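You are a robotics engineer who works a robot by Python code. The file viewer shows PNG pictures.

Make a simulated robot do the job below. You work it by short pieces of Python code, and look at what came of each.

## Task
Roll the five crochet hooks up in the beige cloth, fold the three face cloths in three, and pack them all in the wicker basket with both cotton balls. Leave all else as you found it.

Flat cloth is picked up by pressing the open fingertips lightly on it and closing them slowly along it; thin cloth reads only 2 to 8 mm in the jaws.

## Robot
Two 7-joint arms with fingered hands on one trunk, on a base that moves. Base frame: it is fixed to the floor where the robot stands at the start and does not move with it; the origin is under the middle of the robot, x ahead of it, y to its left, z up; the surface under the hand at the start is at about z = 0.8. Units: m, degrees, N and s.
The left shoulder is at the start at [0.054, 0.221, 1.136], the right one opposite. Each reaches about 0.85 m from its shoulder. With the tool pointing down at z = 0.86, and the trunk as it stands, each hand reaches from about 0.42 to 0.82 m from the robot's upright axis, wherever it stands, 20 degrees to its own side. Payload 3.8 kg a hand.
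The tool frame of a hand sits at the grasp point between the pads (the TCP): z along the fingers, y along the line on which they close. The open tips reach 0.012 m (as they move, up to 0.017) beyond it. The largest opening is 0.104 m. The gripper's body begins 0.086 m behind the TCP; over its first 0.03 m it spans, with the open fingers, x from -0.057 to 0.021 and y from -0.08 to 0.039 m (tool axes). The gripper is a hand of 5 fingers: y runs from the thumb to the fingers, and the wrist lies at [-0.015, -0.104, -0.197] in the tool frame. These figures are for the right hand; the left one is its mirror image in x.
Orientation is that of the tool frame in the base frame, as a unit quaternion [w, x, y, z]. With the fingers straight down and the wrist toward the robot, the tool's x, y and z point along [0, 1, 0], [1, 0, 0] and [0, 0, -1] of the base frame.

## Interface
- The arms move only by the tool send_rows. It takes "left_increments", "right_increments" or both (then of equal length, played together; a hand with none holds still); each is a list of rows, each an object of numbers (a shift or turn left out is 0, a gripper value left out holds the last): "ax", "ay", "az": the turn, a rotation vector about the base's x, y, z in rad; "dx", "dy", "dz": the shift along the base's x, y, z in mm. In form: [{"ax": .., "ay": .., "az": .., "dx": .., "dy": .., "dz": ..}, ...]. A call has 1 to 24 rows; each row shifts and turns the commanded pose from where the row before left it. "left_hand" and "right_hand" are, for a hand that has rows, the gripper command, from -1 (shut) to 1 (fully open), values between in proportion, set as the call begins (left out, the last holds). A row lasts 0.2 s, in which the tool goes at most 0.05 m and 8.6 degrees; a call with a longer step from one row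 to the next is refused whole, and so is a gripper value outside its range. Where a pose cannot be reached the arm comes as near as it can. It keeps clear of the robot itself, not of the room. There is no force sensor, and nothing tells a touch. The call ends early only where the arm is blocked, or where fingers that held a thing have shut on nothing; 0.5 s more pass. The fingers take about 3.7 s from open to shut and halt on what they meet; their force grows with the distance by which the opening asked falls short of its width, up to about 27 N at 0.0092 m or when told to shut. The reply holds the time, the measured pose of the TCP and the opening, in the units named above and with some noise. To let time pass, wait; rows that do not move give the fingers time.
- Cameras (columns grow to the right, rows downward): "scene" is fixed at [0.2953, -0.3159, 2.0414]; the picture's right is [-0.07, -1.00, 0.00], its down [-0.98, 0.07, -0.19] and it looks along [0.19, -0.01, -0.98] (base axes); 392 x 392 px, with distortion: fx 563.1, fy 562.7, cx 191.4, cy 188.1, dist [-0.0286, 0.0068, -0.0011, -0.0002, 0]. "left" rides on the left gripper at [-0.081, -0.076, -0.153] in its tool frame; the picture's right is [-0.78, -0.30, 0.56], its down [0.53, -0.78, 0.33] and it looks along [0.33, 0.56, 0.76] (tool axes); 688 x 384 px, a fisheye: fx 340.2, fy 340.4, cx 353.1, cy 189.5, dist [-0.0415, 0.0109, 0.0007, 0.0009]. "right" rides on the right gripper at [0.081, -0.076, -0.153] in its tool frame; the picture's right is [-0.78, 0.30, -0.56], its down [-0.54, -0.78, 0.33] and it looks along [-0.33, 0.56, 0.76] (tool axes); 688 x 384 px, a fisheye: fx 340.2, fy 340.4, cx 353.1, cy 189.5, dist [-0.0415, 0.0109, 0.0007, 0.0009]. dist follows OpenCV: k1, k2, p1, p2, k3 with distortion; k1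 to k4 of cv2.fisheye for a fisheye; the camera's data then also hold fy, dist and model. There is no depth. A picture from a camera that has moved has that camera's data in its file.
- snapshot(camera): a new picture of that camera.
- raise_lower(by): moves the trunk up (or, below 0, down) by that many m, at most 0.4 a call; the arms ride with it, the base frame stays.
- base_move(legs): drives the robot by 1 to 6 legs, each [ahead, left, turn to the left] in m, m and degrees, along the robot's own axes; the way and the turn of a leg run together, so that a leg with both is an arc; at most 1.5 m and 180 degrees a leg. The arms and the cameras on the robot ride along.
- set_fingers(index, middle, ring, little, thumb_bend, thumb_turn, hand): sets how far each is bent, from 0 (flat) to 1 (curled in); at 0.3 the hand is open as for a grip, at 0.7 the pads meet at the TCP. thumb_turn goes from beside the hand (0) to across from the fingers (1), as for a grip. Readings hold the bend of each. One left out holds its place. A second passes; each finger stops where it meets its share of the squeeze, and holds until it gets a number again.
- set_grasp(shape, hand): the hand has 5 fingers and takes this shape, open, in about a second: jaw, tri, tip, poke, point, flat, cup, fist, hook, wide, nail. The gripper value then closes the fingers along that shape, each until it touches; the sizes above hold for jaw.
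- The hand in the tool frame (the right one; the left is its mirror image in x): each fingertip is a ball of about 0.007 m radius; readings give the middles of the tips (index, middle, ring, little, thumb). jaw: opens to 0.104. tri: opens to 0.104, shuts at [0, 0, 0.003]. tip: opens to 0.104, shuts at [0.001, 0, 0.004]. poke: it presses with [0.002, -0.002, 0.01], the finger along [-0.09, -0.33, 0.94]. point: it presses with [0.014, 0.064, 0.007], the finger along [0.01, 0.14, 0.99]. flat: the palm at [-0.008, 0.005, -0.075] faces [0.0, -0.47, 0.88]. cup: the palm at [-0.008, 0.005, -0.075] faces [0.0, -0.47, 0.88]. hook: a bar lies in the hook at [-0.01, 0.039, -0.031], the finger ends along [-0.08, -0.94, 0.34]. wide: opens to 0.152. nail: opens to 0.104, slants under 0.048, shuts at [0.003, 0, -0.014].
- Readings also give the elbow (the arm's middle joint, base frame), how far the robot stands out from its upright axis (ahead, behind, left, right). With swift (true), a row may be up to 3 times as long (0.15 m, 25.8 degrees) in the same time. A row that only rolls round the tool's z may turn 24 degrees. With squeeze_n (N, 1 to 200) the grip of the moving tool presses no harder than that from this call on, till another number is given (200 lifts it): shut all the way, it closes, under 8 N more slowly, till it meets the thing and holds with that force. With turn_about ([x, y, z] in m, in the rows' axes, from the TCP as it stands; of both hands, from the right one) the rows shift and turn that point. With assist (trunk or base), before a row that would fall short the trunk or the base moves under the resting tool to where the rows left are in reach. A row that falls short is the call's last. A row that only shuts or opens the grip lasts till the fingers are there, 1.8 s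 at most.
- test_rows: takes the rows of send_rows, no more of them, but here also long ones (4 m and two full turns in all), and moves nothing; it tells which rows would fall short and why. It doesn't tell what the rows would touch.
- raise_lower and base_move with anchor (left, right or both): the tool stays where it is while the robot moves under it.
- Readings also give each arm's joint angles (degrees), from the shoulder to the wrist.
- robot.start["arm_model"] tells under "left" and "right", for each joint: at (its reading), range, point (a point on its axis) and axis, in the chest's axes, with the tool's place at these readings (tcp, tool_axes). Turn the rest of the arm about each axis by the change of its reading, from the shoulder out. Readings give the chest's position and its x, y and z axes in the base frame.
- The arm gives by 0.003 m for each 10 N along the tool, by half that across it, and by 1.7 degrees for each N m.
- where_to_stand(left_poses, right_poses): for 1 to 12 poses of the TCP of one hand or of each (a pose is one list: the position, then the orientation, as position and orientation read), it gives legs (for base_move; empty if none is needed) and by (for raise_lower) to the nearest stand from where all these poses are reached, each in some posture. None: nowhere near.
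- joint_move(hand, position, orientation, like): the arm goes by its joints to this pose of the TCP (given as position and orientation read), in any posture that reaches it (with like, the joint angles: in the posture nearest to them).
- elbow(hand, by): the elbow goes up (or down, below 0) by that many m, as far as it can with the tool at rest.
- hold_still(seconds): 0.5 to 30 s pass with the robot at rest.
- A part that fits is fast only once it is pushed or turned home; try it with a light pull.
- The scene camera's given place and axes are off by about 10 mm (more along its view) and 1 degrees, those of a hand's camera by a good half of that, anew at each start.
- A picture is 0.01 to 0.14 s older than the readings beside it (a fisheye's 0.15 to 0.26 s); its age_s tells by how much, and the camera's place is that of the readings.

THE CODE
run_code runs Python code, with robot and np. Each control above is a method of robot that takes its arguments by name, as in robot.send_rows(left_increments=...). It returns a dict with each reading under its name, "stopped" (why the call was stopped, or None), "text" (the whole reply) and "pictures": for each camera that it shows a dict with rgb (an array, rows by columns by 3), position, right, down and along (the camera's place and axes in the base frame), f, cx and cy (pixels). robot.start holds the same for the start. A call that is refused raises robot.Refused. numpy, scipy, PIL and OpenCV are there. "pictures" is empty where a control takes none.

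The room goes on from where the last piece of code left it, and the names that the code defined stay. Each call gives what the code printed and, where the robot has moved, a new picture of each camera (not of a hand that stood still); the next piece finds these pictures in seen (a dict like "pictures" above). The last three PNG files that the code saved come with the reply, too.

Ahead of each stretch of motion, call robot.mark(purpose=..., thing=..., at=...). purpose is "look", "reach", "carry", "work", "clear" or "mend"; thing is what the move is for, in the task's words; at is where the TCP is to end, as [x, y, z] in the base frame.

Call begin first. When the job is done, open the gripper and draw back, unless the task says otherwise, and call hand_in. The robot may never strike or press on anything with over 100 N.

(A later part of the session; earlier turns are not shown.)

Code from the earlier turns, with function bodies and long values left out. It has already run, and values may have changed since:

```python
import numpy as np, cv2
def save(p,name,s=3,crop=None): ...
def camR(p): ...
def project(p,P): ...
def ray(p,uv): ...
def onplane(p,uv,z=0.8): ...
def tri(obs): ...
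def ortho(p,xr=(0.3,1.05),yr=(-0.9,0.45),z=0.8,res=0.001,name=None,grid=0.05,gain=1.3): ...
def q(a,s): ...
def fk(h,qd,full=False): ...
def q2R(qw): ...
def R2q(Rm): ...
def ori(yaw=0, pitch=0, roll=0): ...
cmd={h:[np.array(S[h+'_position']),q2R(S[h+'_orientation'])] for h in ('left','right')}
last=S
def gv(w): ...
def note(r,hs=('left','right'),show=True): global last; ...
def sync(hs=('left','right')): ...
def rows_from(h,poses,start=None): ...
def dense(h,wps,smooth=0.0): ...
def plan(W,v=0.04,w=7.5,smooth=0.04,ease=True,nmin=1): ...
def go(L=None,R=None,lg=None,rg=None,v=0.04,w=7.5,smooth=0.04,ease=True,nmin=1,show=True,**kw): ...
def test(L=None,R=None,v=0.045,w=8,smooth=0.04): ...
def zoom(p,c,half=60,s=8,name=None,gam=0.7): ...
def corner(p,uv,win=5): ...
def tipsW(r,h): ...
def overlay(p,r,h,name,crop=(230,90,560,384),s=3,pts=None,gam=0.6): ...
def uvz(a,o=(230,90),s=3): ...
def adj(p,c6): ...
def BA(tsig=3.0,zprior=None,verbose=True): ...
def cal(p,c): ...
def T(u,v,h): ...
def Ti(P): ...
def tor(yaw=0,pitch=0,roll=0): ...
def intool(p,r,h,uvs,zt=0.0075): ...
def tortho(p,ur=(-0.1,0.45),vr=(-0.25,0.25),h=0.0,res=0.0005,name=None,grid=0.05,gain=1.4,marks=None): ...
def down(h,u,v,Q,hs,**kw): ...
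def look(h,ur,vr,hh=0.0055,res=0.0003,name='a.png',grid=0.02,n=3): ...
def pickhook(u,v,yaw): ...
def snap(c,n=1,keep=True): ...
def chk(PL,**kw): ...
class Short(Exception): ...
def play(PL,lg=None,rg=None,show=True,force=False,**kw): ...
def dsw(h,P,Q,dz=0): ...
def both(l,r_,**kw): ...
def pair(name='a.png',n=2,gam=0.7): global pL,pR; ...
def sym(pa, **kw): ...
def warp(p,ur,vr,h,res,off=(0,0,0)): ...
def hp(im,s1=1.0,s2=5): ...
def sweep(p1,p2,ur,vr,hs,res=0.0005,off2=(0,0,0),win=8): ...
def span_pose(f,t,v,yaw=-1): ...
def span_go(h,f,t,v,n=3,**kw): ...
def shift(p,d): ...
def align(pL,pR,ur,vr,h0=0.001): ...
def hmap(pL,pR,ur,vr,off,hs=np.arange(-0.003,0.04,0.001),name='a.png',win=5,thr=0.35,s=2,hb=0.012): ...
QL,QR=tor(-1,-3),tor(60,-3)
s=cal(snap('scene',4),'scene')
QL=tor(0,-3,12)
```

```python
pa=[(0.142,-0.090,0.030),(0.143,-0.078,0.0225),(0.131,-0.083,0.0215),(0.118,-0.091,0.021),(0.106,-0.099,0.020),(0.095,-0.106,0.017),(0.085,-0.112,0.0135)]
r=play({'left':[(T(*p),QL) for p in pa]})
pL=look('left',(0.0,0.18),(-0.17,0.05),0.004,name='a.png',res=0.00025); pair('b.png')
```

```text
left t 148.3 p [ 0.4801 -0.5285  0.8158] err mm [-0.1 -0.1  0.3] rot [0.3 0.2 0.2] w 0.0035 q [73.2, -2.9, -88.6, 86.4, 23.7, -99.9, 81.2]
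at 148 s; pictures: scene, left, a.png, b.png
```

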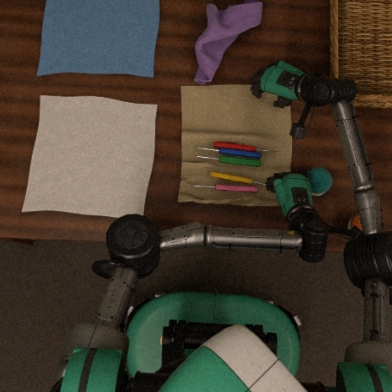

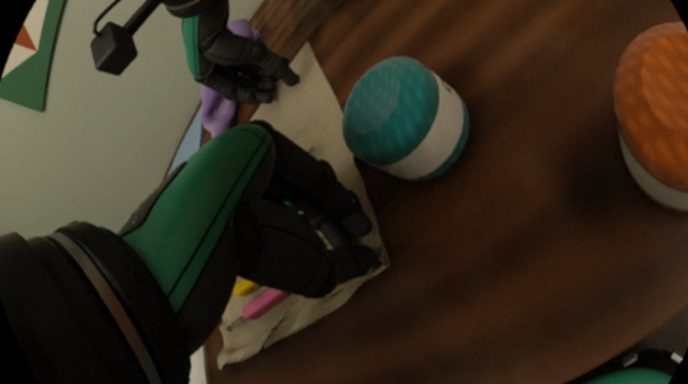

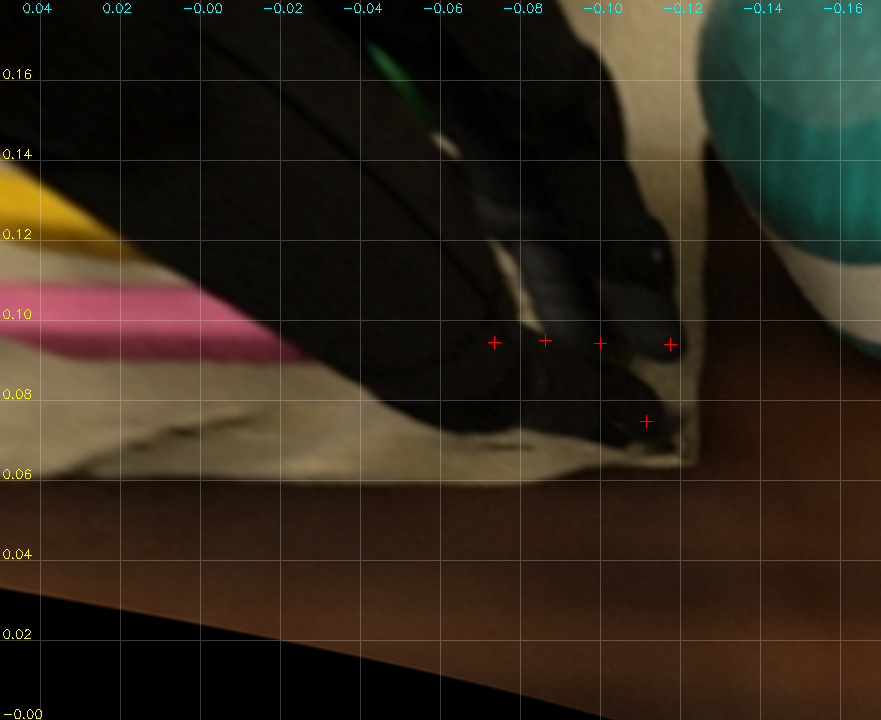

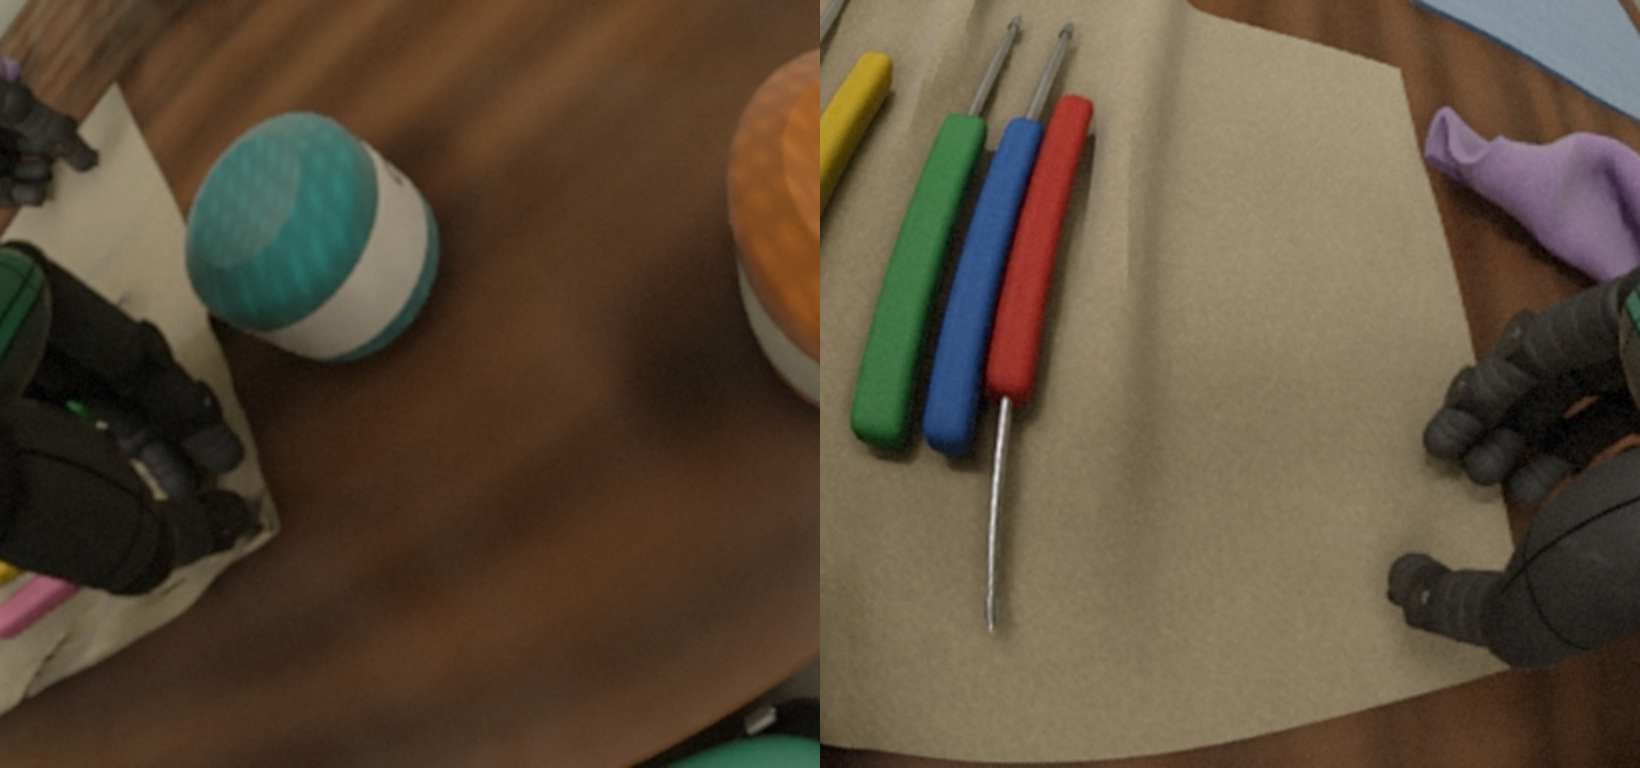

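```python
r=play({'left':[(T(*p),QL) for p in [(0.081,-0.112,0.0105),(0.072,-0.112,0.0102),(0.061,-0.111,0.0102),(0.050,-0.110,0.0102),(0.041,-0.108,0.0102)]]})
pL=look('left',(-0.02,0.16),(-0.17,0.05),0.002,name='a.png',res=0.00025); s=cal(snap('scene',4),'scene'); tortho(s,name='b.png',ur=(-0.05,0.38),vr=(-0.2,0.2),h=0.005,res=0.0005,grid=0.02)
```

```text
left t 149.8 p [ 0.4378 -0.5191  0.8139] err mm [ 0.6 -0.6  1.7] rot [ 0.2 -0.  -0. ] w 0.0046 q [71.8, -1.9, -90.7, 94.4, 23.1, -105.4, 85.9]
at 150 s; pictures: scene, left, a.png, b.png
```

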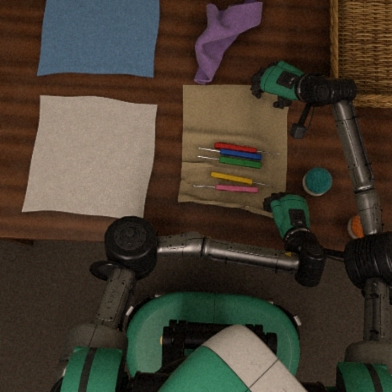

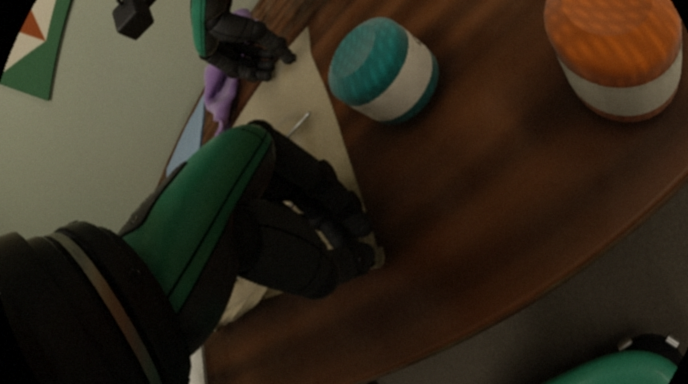

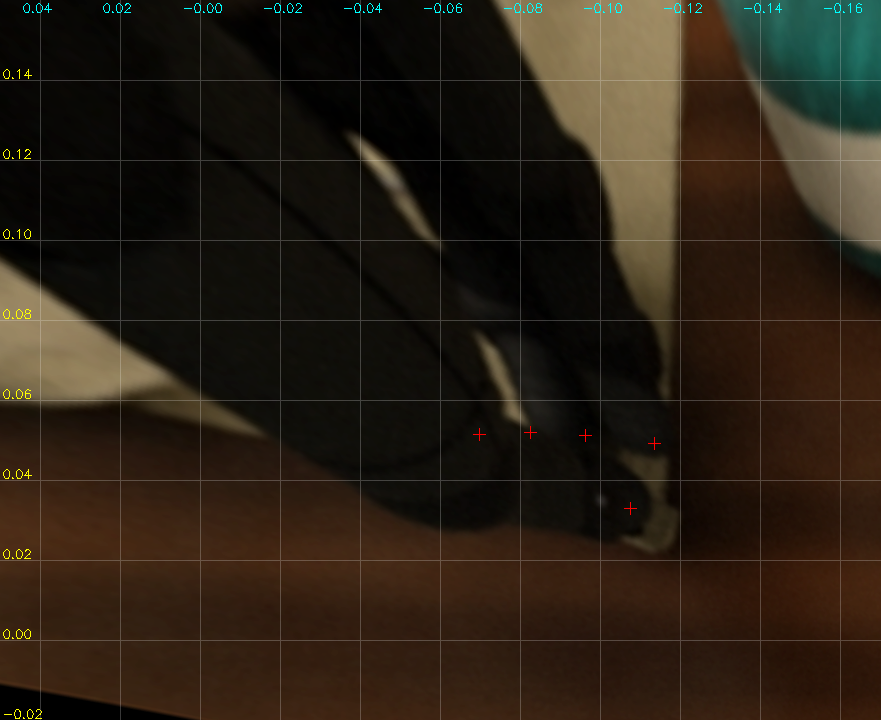

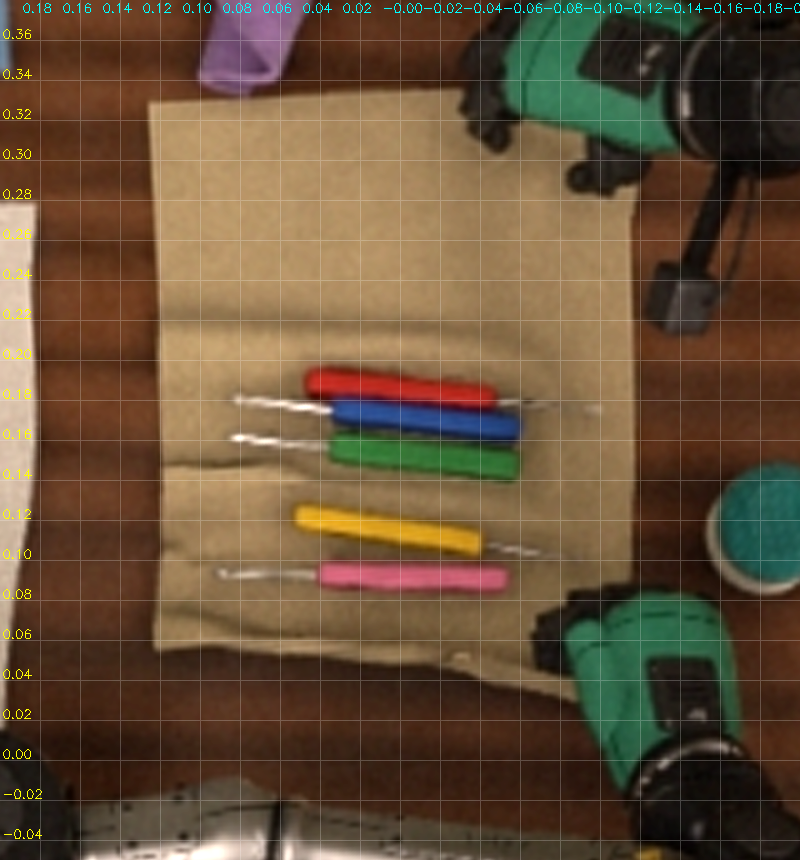

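```python
robot.mark(purpose='reach',thing='near edge of the beige cloth',at=list(T(0.08,0.107,0.014)))
r=go(L=[(T(0.042,-0.106,0.03),tor(0,-3,8)),(T(0.055,-0.06,0.06),tor(-2,-3,3)),(T(0.075,0.03,0.06),tor(-5,-3))],R=[(T(0.30,-0.072,0.012),QR),(T(0.295,-0.075,0.035),tor(55,-3)),(T(0.26,-0.085,0.06),tor(45,-3))],lg=gv(0.03),v=0.04,show=False)
QL,QR=tor(-8,-3),tor(15,-3)
r=go(L=[(T(0.078,0.09,0.055),QL),(T(0.08,0.107,0.042),QL),(T(0.08,0.107,0.038),QL)],R=[(T(0.12,-0.098,0.06),tor(22,-3)),(T(0.055,-0.10,0.05),QR),(T(0.045,-0.10,0.033),QR)],v=0.035)
pL=look('left',(0.0,0.2),(-0.14,0.16),0.002,name='a.png'); pR=look('right',(0.0,0.2),(-0.16,0.14),-0.003,name='b.png'); pair('c.png')
```

```text
left t 153.5 p [ 0.5049 -0.3108  0.8399] err mm [ 0.3 -0.1 -0.1] rot [ 0.4 -0.   0.1] w 0.0289 q [68.1, 51.9, -79.0, 128.3, 29.7, -76.3, 71.0]
right t 153.5 p [ 0.4418 -0.5116  0.8352] err mm [-0.4 -0.5  0.2] rot [-0.  -0.1  0.1] w 0.0297 q [30.1, 49.8, -43.4, 135.6, 23.8, -77.9, 46.6]
at 154 s; pictures: scene, right, left, a.png, b.png, c.png
```

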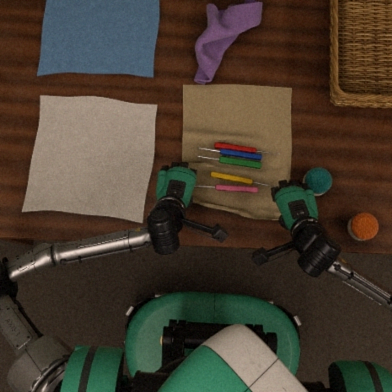

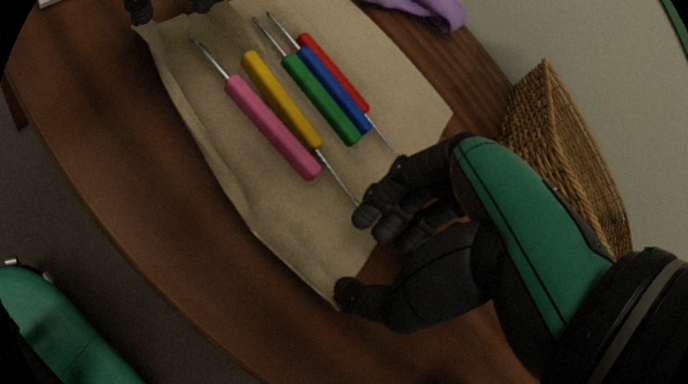

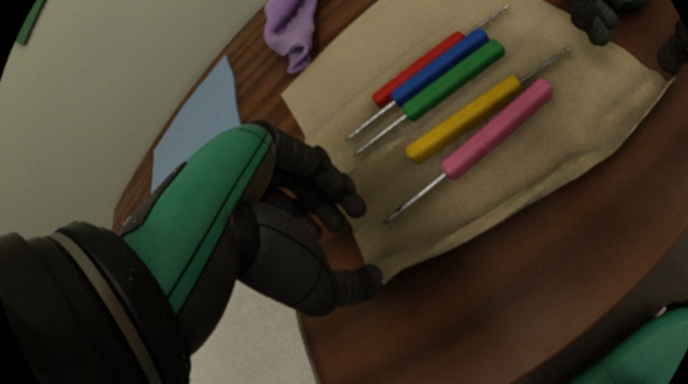

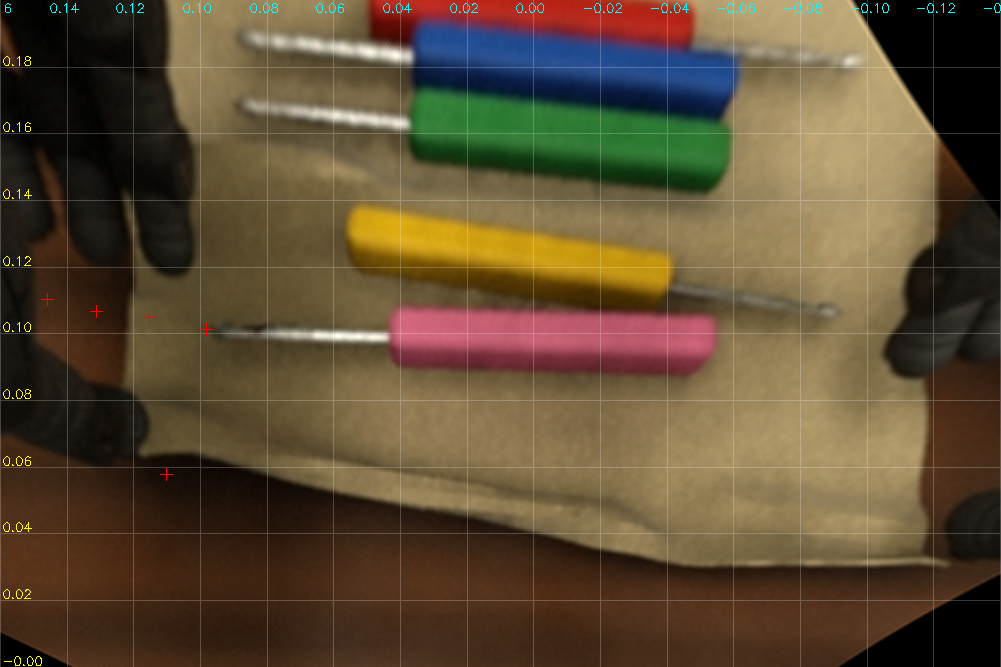

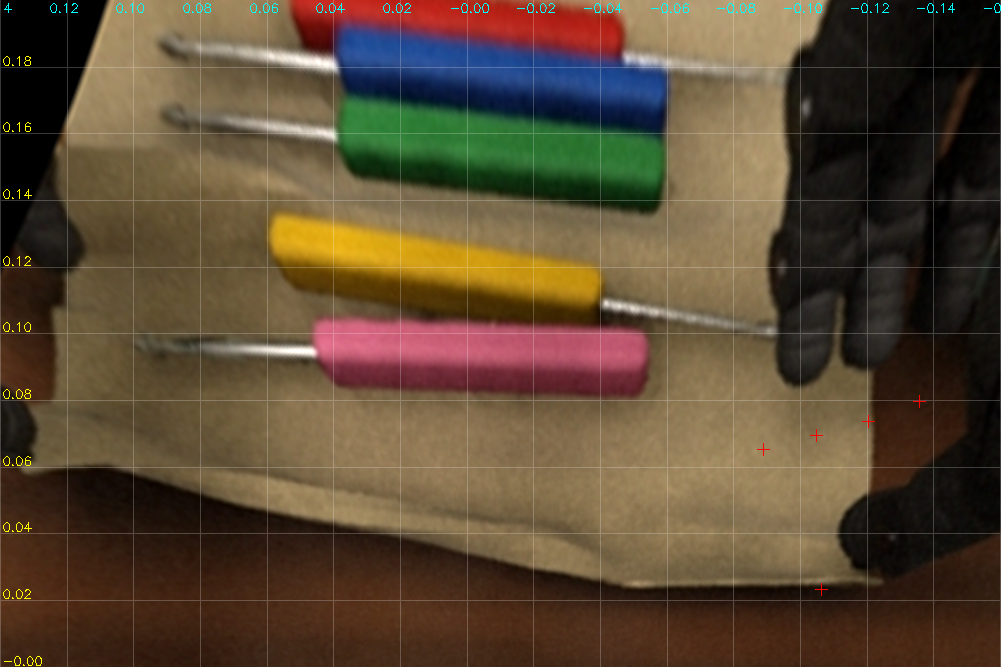

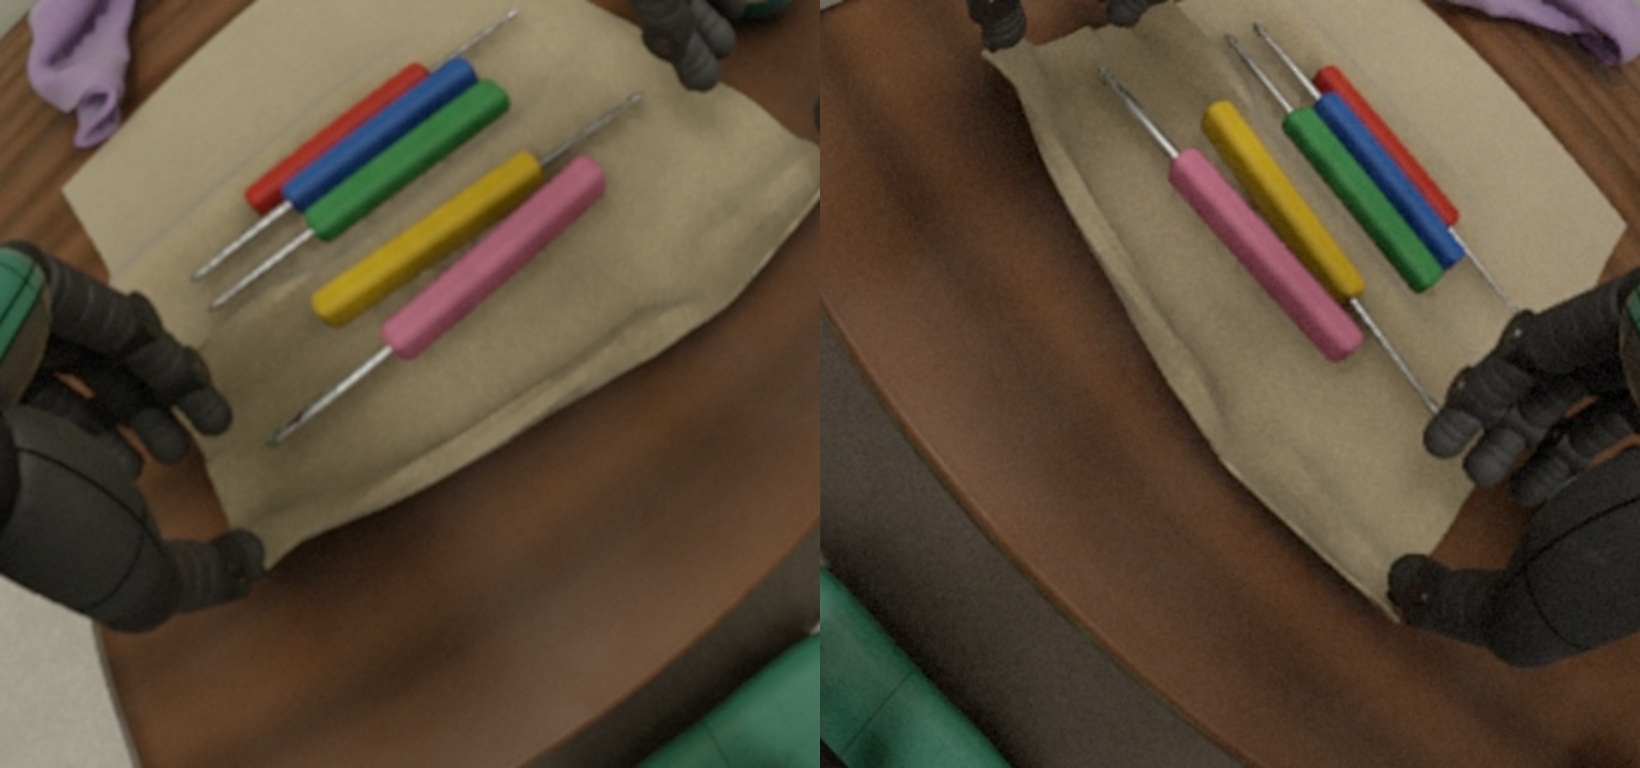

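```python
QL,QR=tor(-3,-3),tor(15,-3)
r=both([((0.077,0.109,0.031),QL),((0.073,0.110,0.022),QL),((0.071,0.110,0.015),QL),((0.071,0.110,0.0108),QL)],
       [((0.049,-0.10,0.025),QR),((0.052,-0.10,0.016),QR),((0.053,-0.10,0.010),QR),((0.053,-0.10,0.0055),QR)])
pair()
```

```text
left t 154.7 p [ 0.4965 -0.3063  0.8145] err mm [0.4 0.2 1.7] rot [0.4 0.  0.2] w 0.0292 q [65.7, 50.8, -82.0, 127.7, 24.0, -78.4, 77.7]
right t 154.7 p [ 0.4498 -0.5125  0.8092] err mm [-0.3 -0.3  1.7] rot [ 0.1 -0.   0.1] w 0.03 q [28.5, 48.7, -45.1, 131.4, 21.0, -73.7, 45.8]
at 155 s; pictures: scene, right, left, a.png
```

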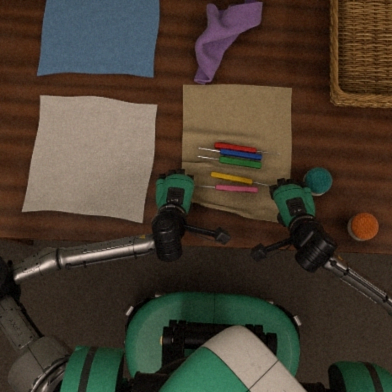

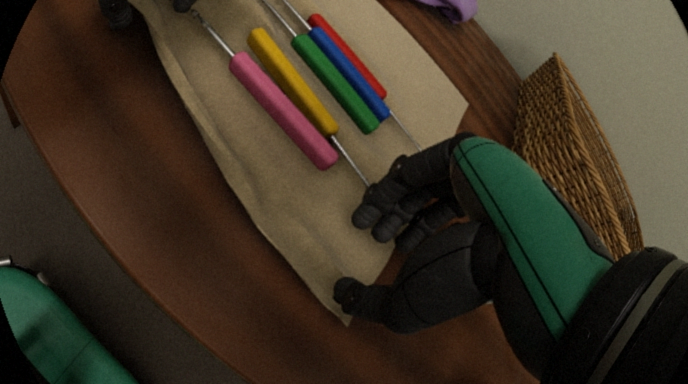

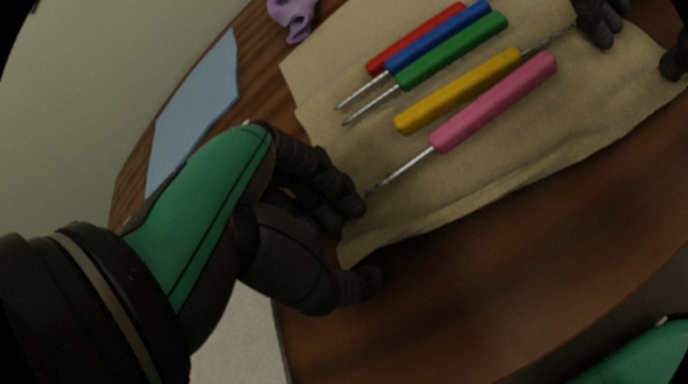

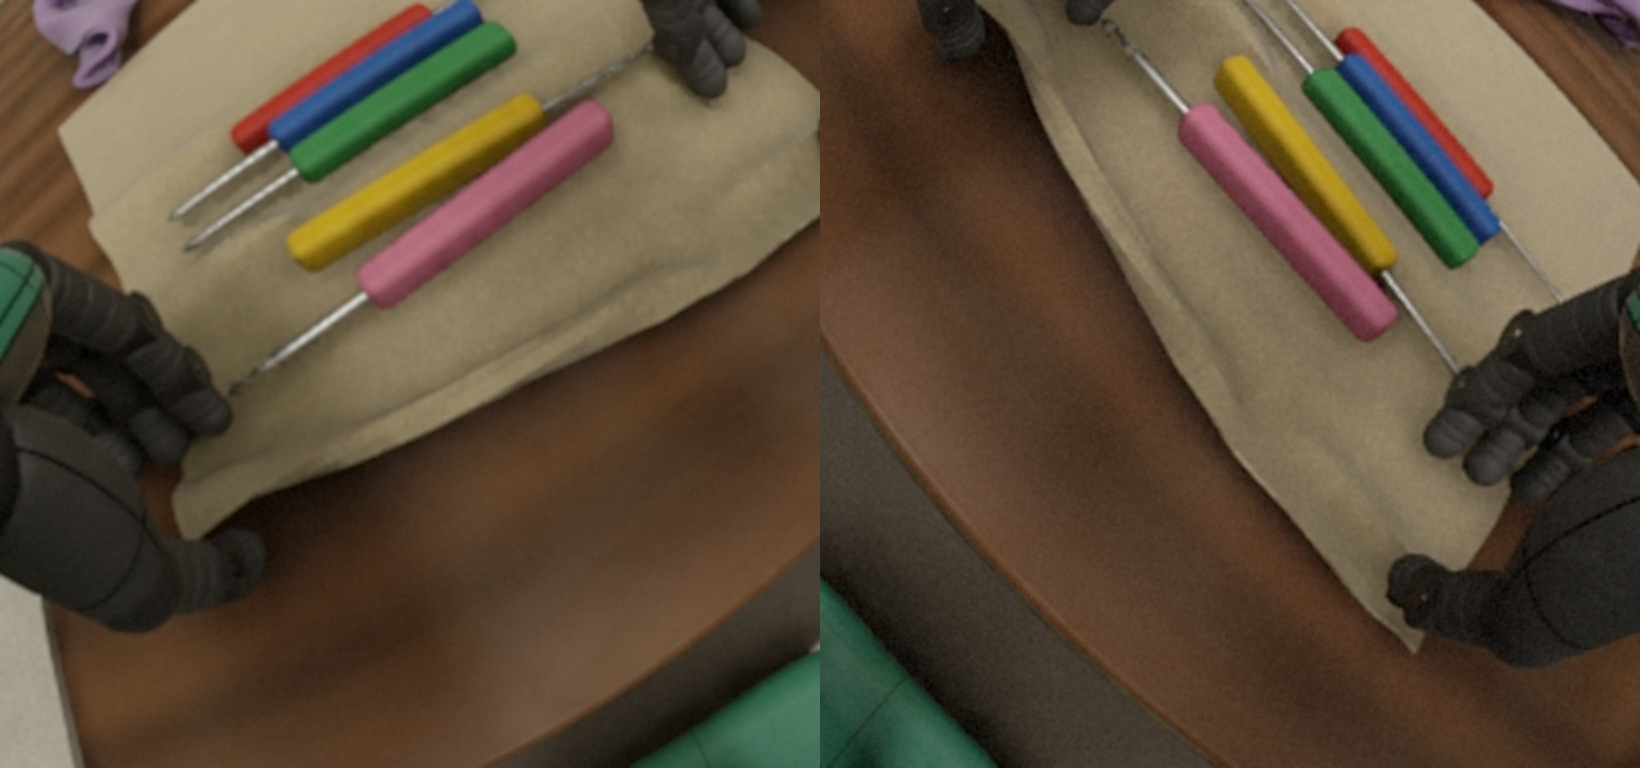

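```python
sh=[0.003,0.006,0.009,0.0115,0.013,0.013,0.013]
r=both([((0.071-s,0.110,0.0112),QL) for s in sh],[((0.053,-0.10,0.0058),QR) for s in sh],lg=gv(0.002),rg=gv(0.002))
r=both([((0.058,0.110,0.016),QL),((0.057,0.110,0.023),QL),((0.055,0.110,0.030),QL)],[((0.053,-0.10,0.011),QR),((0.054,-0.101,0.018),QR),((0.055,-0.102,0.025),QR)])
print(last['left_fingertips'],last['right_fingertips']); pair()
```

```text
left t 156.7 p [ 0.4831 -0.3046  0.8139] err mm [-0.1  0.2  0.7] rot [0.4 0.1 0.2] w 0.0 q [64.8, 51.5, -82.2, 130.1, 22.9, -79.6, 78.7]
right t 156.7 p [ 0.4497 -0.5122  0.8084] err mm [-0.4 -0.   0.6] rot [ 0.1 -0.   0.1] w 0.0 q [28.4, 48.7, -45.1, 131.4, 20.9, -73.7, 45.9]
left t 157.8 p [ 0.4809 -0.3048  0.8318] err mm [ 0.7 -0.4 -0.2] rot [0.4 0.  0.2] w 0.0 q [65.9, 52.0, -80.6, 132.1, 25.1, -81.8, 78.1]
right t 157.8 p [ 0.4523 -0.5148  0.8276] err mm [ 0.5 -0.4  0.6] rot [ 0.1 -0.   0.1] w 0.0 q [30.2, 48.9, -43.5, 132.8, 23.7, -76.2, 45.3]
[[-0.0077, 0.0026, 0.0041], [0.0129, 0.0004, 0.0034], [0.0283, 0.0005, 0.0013], [0.0418, 0.0005, -0.0126], [0.002, -0.0049, 0.0028]] [[0.0073, 0.0055, 0.0047], [-0.0109, 0.0009, 0.0038], [-0.0268, 0.0007, 0.0002], [-0.0426, 0.0033, -0.0128], [-0.0002, -0.0019, 0.0027]]
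at 158 s; pictures: scene, right, left, a.png
```

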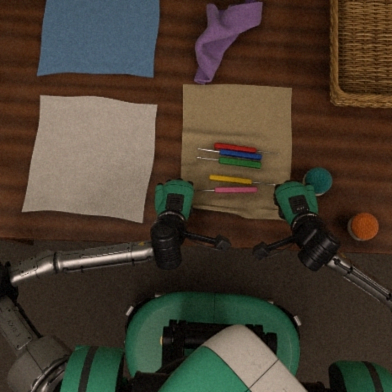

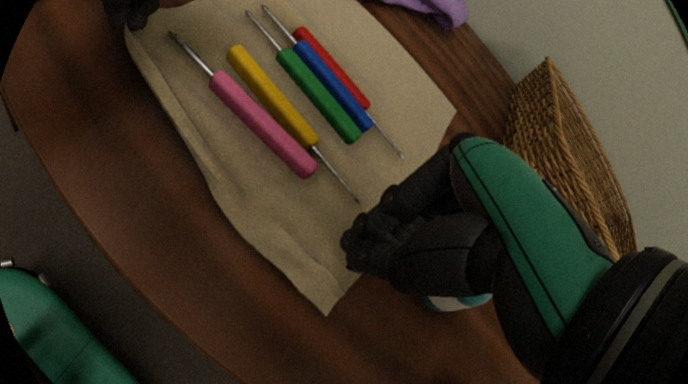

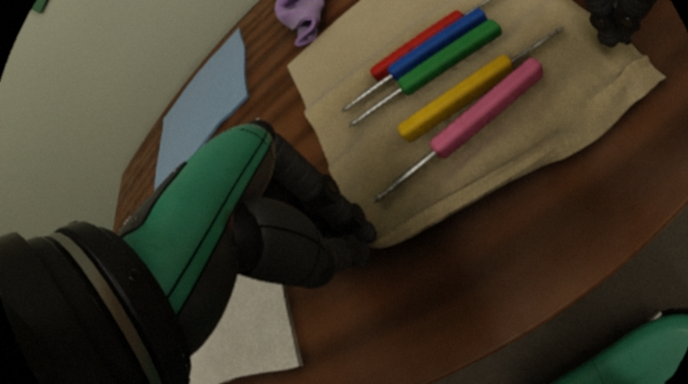

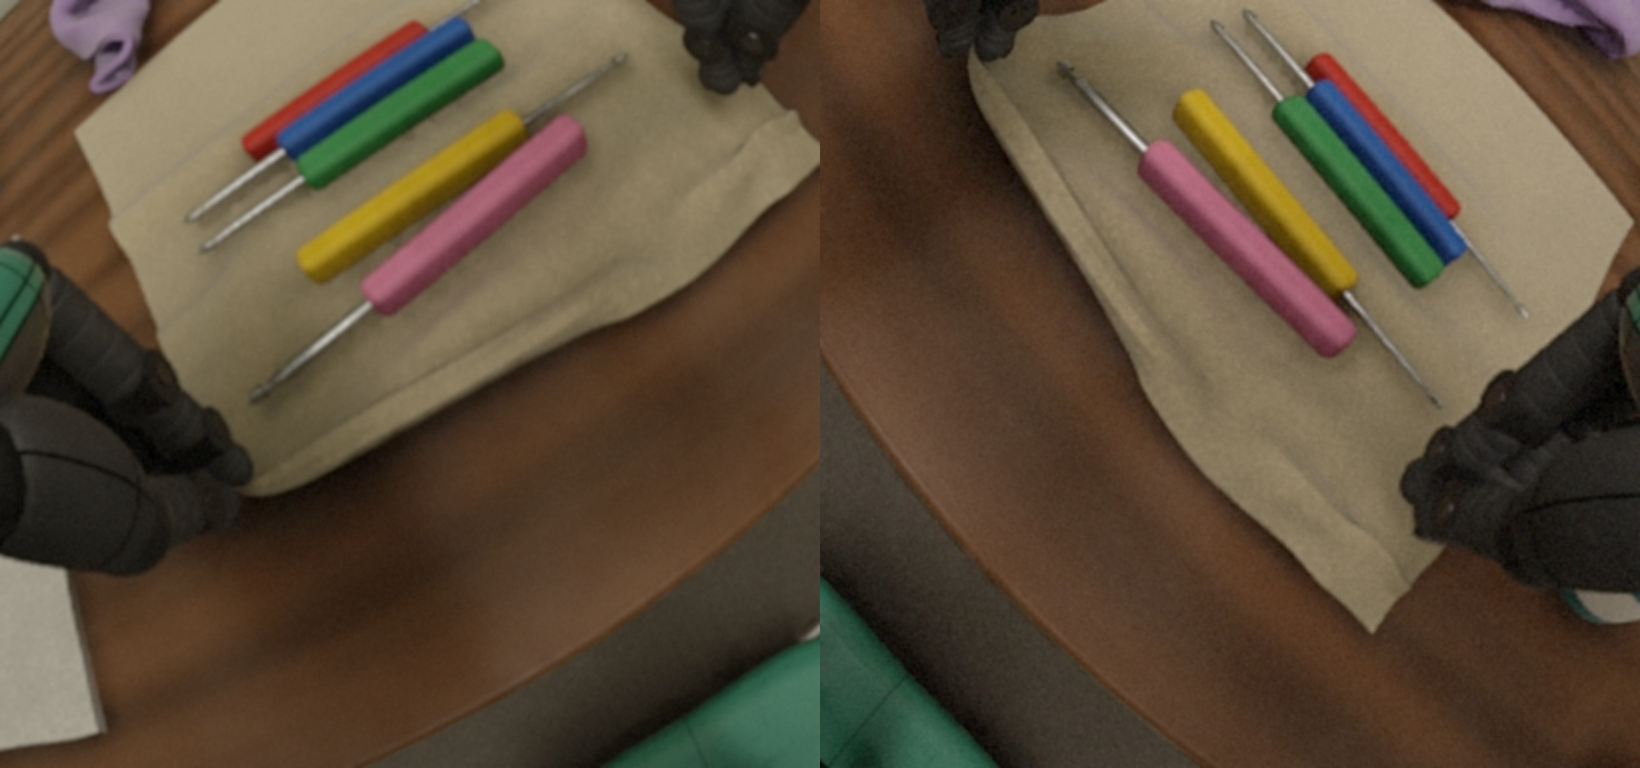

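```python
robot.mark(purpose='mend',thing='near right corner of the beige cloth',at=list(T(0.057,-0.099,0.006)))
QR=tor(15,-1)
r=play({'right':[(T(0.057,-0.099,h),QR) for h in (0.025,0.025,0.024,0.022,0.019,0.014,0.009,0.0052)]},rg=gv(0.034))
pair('a.png')
r=play({'right':[(T(0.057,-0.099,0.005),QR)]*4},rg=gv(0.012)); print(last['right_fingertips'])
pair('b.png')
```

```text
right t 160.1 p [ 0.4541 -0.5127  0.808 ] err mm [-0.1 -1.   0.8] rot [-0.2  0.1  0.1] w 0.034 q [30.1, 47.1, -45.1, 129.6, 23.3, -75.8, 44.4]
right t 161.8 p [ 0.4542 -0.5127  0.8079] err mm [-0.  -1.   0.9] rot [-0.2  0.1  0.1] w 0.0059 q [30.1, 47.1, -45.1, 129.6, 23.3, -75.8, 44.3]
[[0.0063, 0.0081, 0.0024], [-0.0104, 0.0079, 0.003], [-0.0282, 0.0059, -0.0001], [-0.0429, 0.0092, -0.0132], [0.0006, -0.0038, 0.0008]]
at 162 s; pictures: scene, right, a.png, b.png
```

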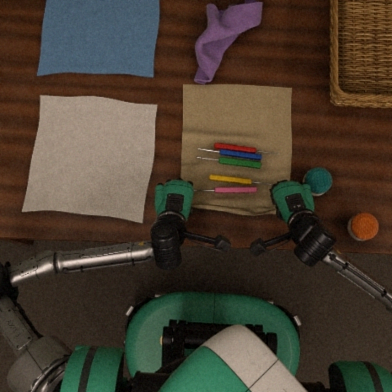

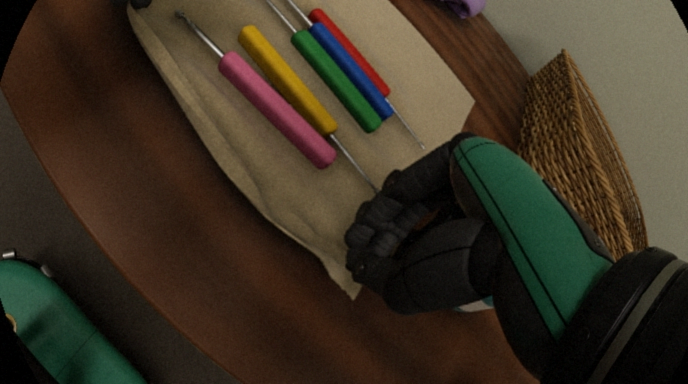

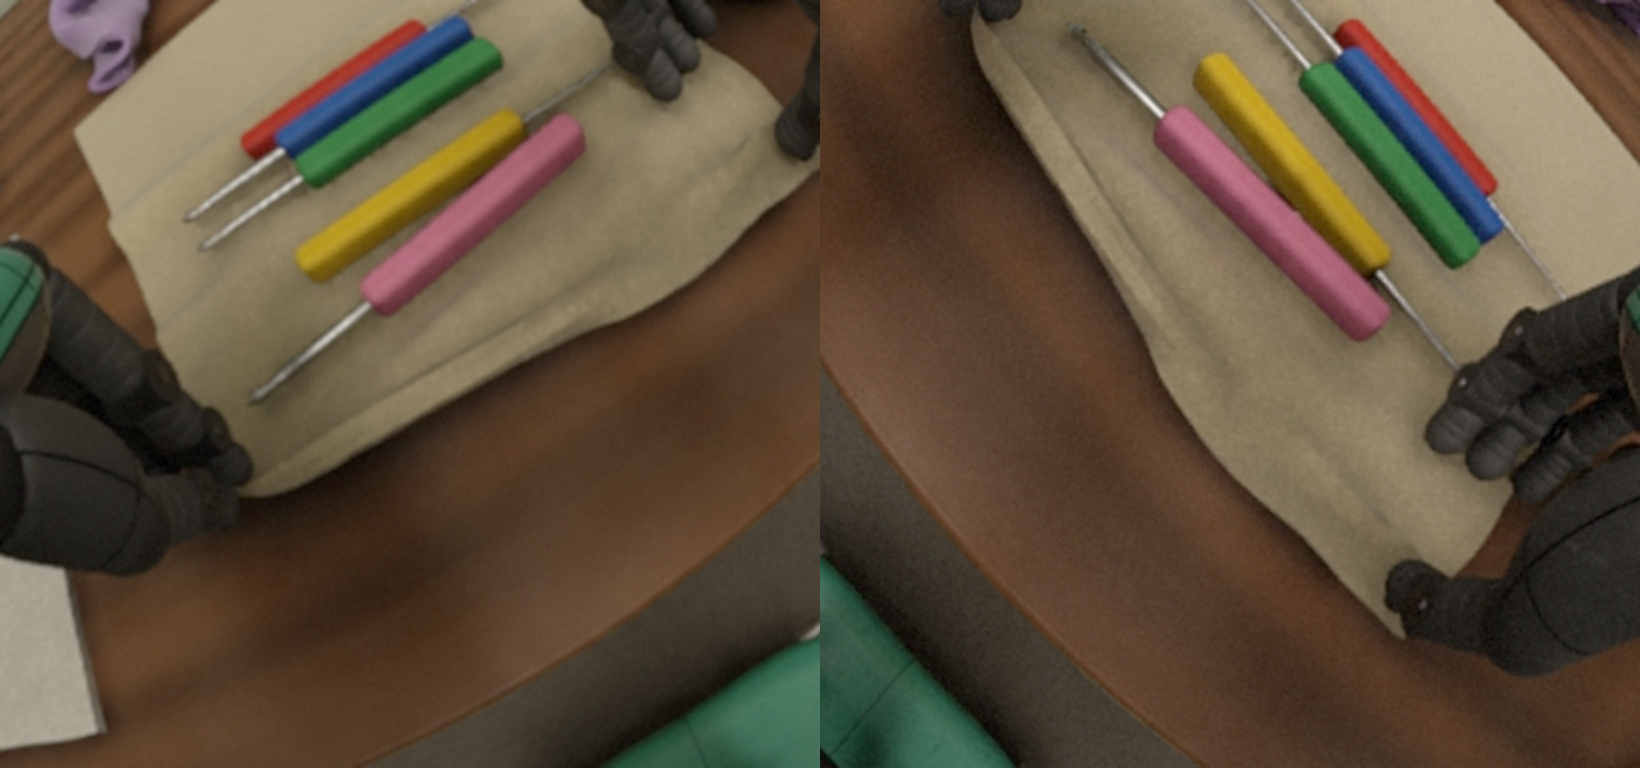

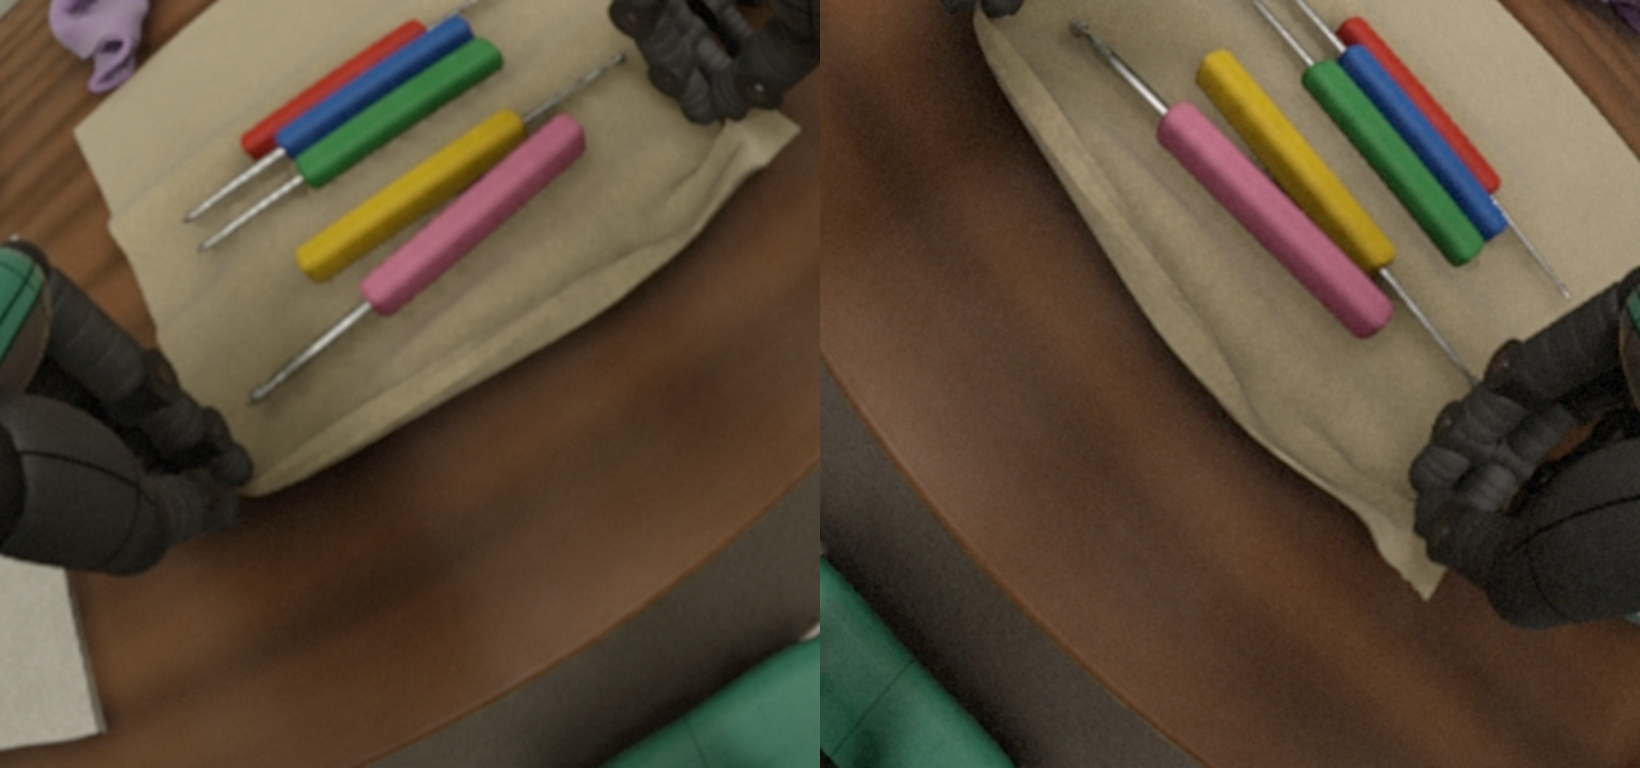

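```python
print({k:(v if k not in ('pictures','text') else '...') for k,v in last.items()})
print(last['text'])
pair('pair.png')
```

```text
{'stopped': None, 'text': '...', 'time_s': 161.8, 'left_position': [0.4808, -0.3047, 0.8315], 'left_orientation': [0.016, 0.769, 0.639, 0.018], 'left_gripper_width': 0.0, 'left_shape': 'jaw', 'left_bend': [0.7, 0.71, 0.72, 0.72, 0.7, 1.0], 'left_fingertips': [[-0.0077, 0.0026, 0.0041], [0.0138, 0.0011, 0.0041], [0.0283, 0.0005, 0.0013], [0.0418, 0.0005, -0.0126], [0.002, -0.0049, 0.0028]], 'left_joint angles': [65.9, 51.9, -80.6, 132.0, 25.1, -81.8, 78.1], 'left_elbow': [0.322, 0.055, 1.0319], 'right_position': [0.4542, -0.5127, 0.8079], 'right_orientation': [0.006, 0.66, 0.751, 0.005], 'right_gripper_width': 0.0059, 'right_shape': 'jaw', 'right_bend': [0.7, 0.7, 0.7, 0.71, 0.73, 1.0], 'right_fingertips': [[0.0063, 0.0081, 0.0024], [-0.0104, 0.0079, 0.003], [-0.0282, 0.0059, -0.0001], [-0.0429, 0.0092, -0.0132], [0.0006, -0.0038, 0.0008]], 'right_joint angles': [30.1, 47.1, -45.1, 129.6, 23.3, -75.8, 44.3], 'right_elbow': [0.1312, -0.78, 0.947], "right joints allow a turn about the tool's z of": [50.0, -220.0], 'trunk travel left (down, up)': [-0.216, 0.24], 'robot x, y, heading': [0.0367, -0.3435, -7.8], 'stands out': [0.49, 0.36, 0.49, 0.49], 'chest position': [0.0522, -0.3447, 1.1441], 'chest axes': [[0.9792, -0.1356, -0.1506], [0.1372, 0.9905, 0.0], [0.1492, -0.0206, 0.9886]], 'pictures': '...'}
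time_s: 161.8
left_position: [0.4808, -0.3047, 0.8315]
left_orientation: [0.016, 0.769, 0.639, 0.018]
left_gripper_width: 0.0
left_shape: jaw
left_bend: [0.7, 0.71, 0.72, 0.72, 0.7, 1.0]
left_fingertips: [[-0.0077, 0.0026, 0.0041], [0.0138, 0.0011, 0.0041], [0.0283, 0.0005, 0.0013], [0.0418, 0.0005, -0.0126], [0.002, -0.0049, 0.0028]]
left_joint angles: [65.9, 51.9, -80.6, 132.0, 25.1, -81.8, 78.1]
left_elbow: [0.322, 0.055, 1.0319]
right_position: [0.4542, -0.5127, 0.8079]
right_orientation: [0.006, 0.66, 0.751, 0.005]
right_gripper_width: 0.0059
right_shape: jaw
right_bend: [0.7, 0.7, 0.7, 0.71, 0.73, 1.0]
right_fingertips: [[0.0063, 0.0081, 0.0024], [-0.0104, 0.0079, 0.003], [-0.0282, 0.0059, -0.0001], [-0.0429, 0.0092, -0.0132], [0.0006, -0.0038, 0.0008]]
right_joint angles: [30.1, 47.1, -45.1, 129.6, 23.3, -75.8, 44.3]
right_elbow: [0.1312, -0.78, 0.947]
right joints allow a turn about the tool's z of: [50.0, -220.0]
trunk travel left (down, up): [-0.216, 0.24]
robot x, y, heading: [0.0367, -0.3435, -7.8]
stands out: [0.49, 0.36, 0.49, 0.49]
chest position: [0.0522, -0.3447, 1.1441]
chest axes: [[0.9792, -0.1356, -0.1506], [0.1372, 0.9905, 0.0], [0.1492, -0.0206, 0.9886]]
at 162 s; pictures: pair.png
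```

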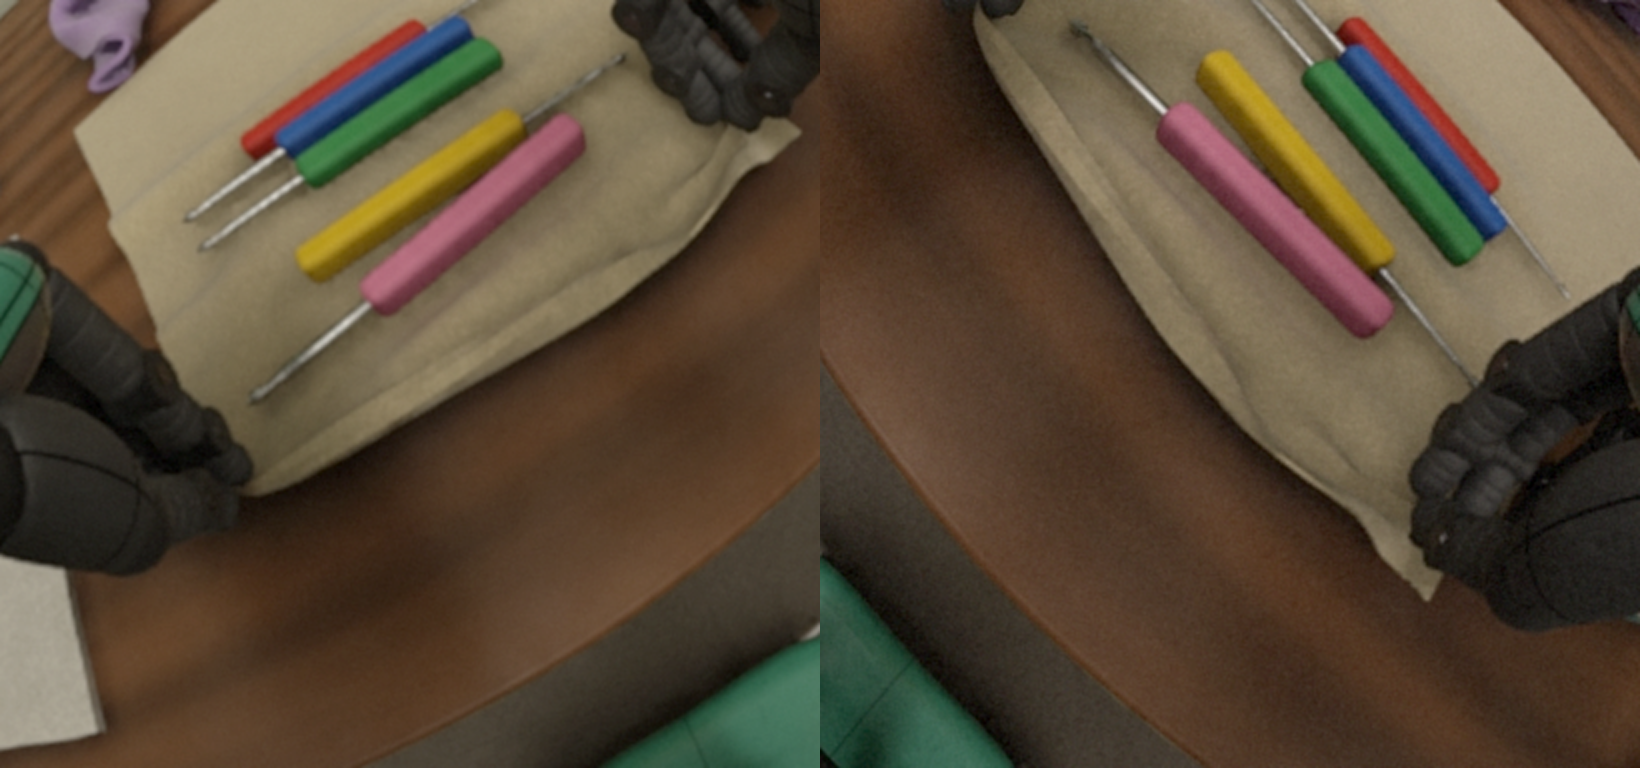

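```python
robot.mark(purpose='reach',thing='beige cloth',at=T(0.057,-0.099,0.005).tolist())
print(Ti(cmd['right'][0]),Ti(cmd['left'][0]))
down('right',0.057,-0.099,QR,[0.005,0.005,0.005],rg=gv(0.002))
print(last['right_fingertips'],last['right_gripper_width'])
robot.mark(purpose='work',thing='beige cloth',at=T(0.055,-0.104,0.025).tolist())
play({'right':[(T(0.057,-0.099,0.009),QR),(T(0.056,-0.101,0.016),QR),(T(0.055,-0.104,0.025),QR)]})
print(last['right_fingertips'],last['right_gripper_width'])
pair('pair.png')
```

```text
[ 0.057 -0.099  0.005] [0.055 0.11  0.03 ]
right t 163.4 p [ 0.4543 -0.5127  0.8077] err mm [ 0.1 -1.   0.7] rot [-0.2  0.1  0.1] w 0.0014 q [30.1, 47.1, -45.1, 129.6, 23.3, -75.8, 44.3]
[[0.0016, 0.0085, 0.0045], [-0.011, 0.0043, 0.0022], [-0.0281, 0.0026, -0.0012], [-0.0426, 0.0055, -0.0129], [-0.0008, 0.0053, -0.0027]] 0.0014
right t 164.7 p [ 0.4517 -0.5171  0.8277] err mm [ 0.1 -0.7  0.7] rot [-0.2  0.1  0.1] w 0.0 q [32.2, 48.8, -44.0, 132.1, 26.4, -78.0, 44.8]
[[0.0063, 0.0066, 0.0036], [-0.0124, 0.0027, 0.0022], [-0.0281, 0.0026, -0.0012], [-0.0418, 0.0055, -0.014], [-0.0008, 0.0053, -0.0027]] 0.0
at 165 s; pictures: scene, right, pair.png
```

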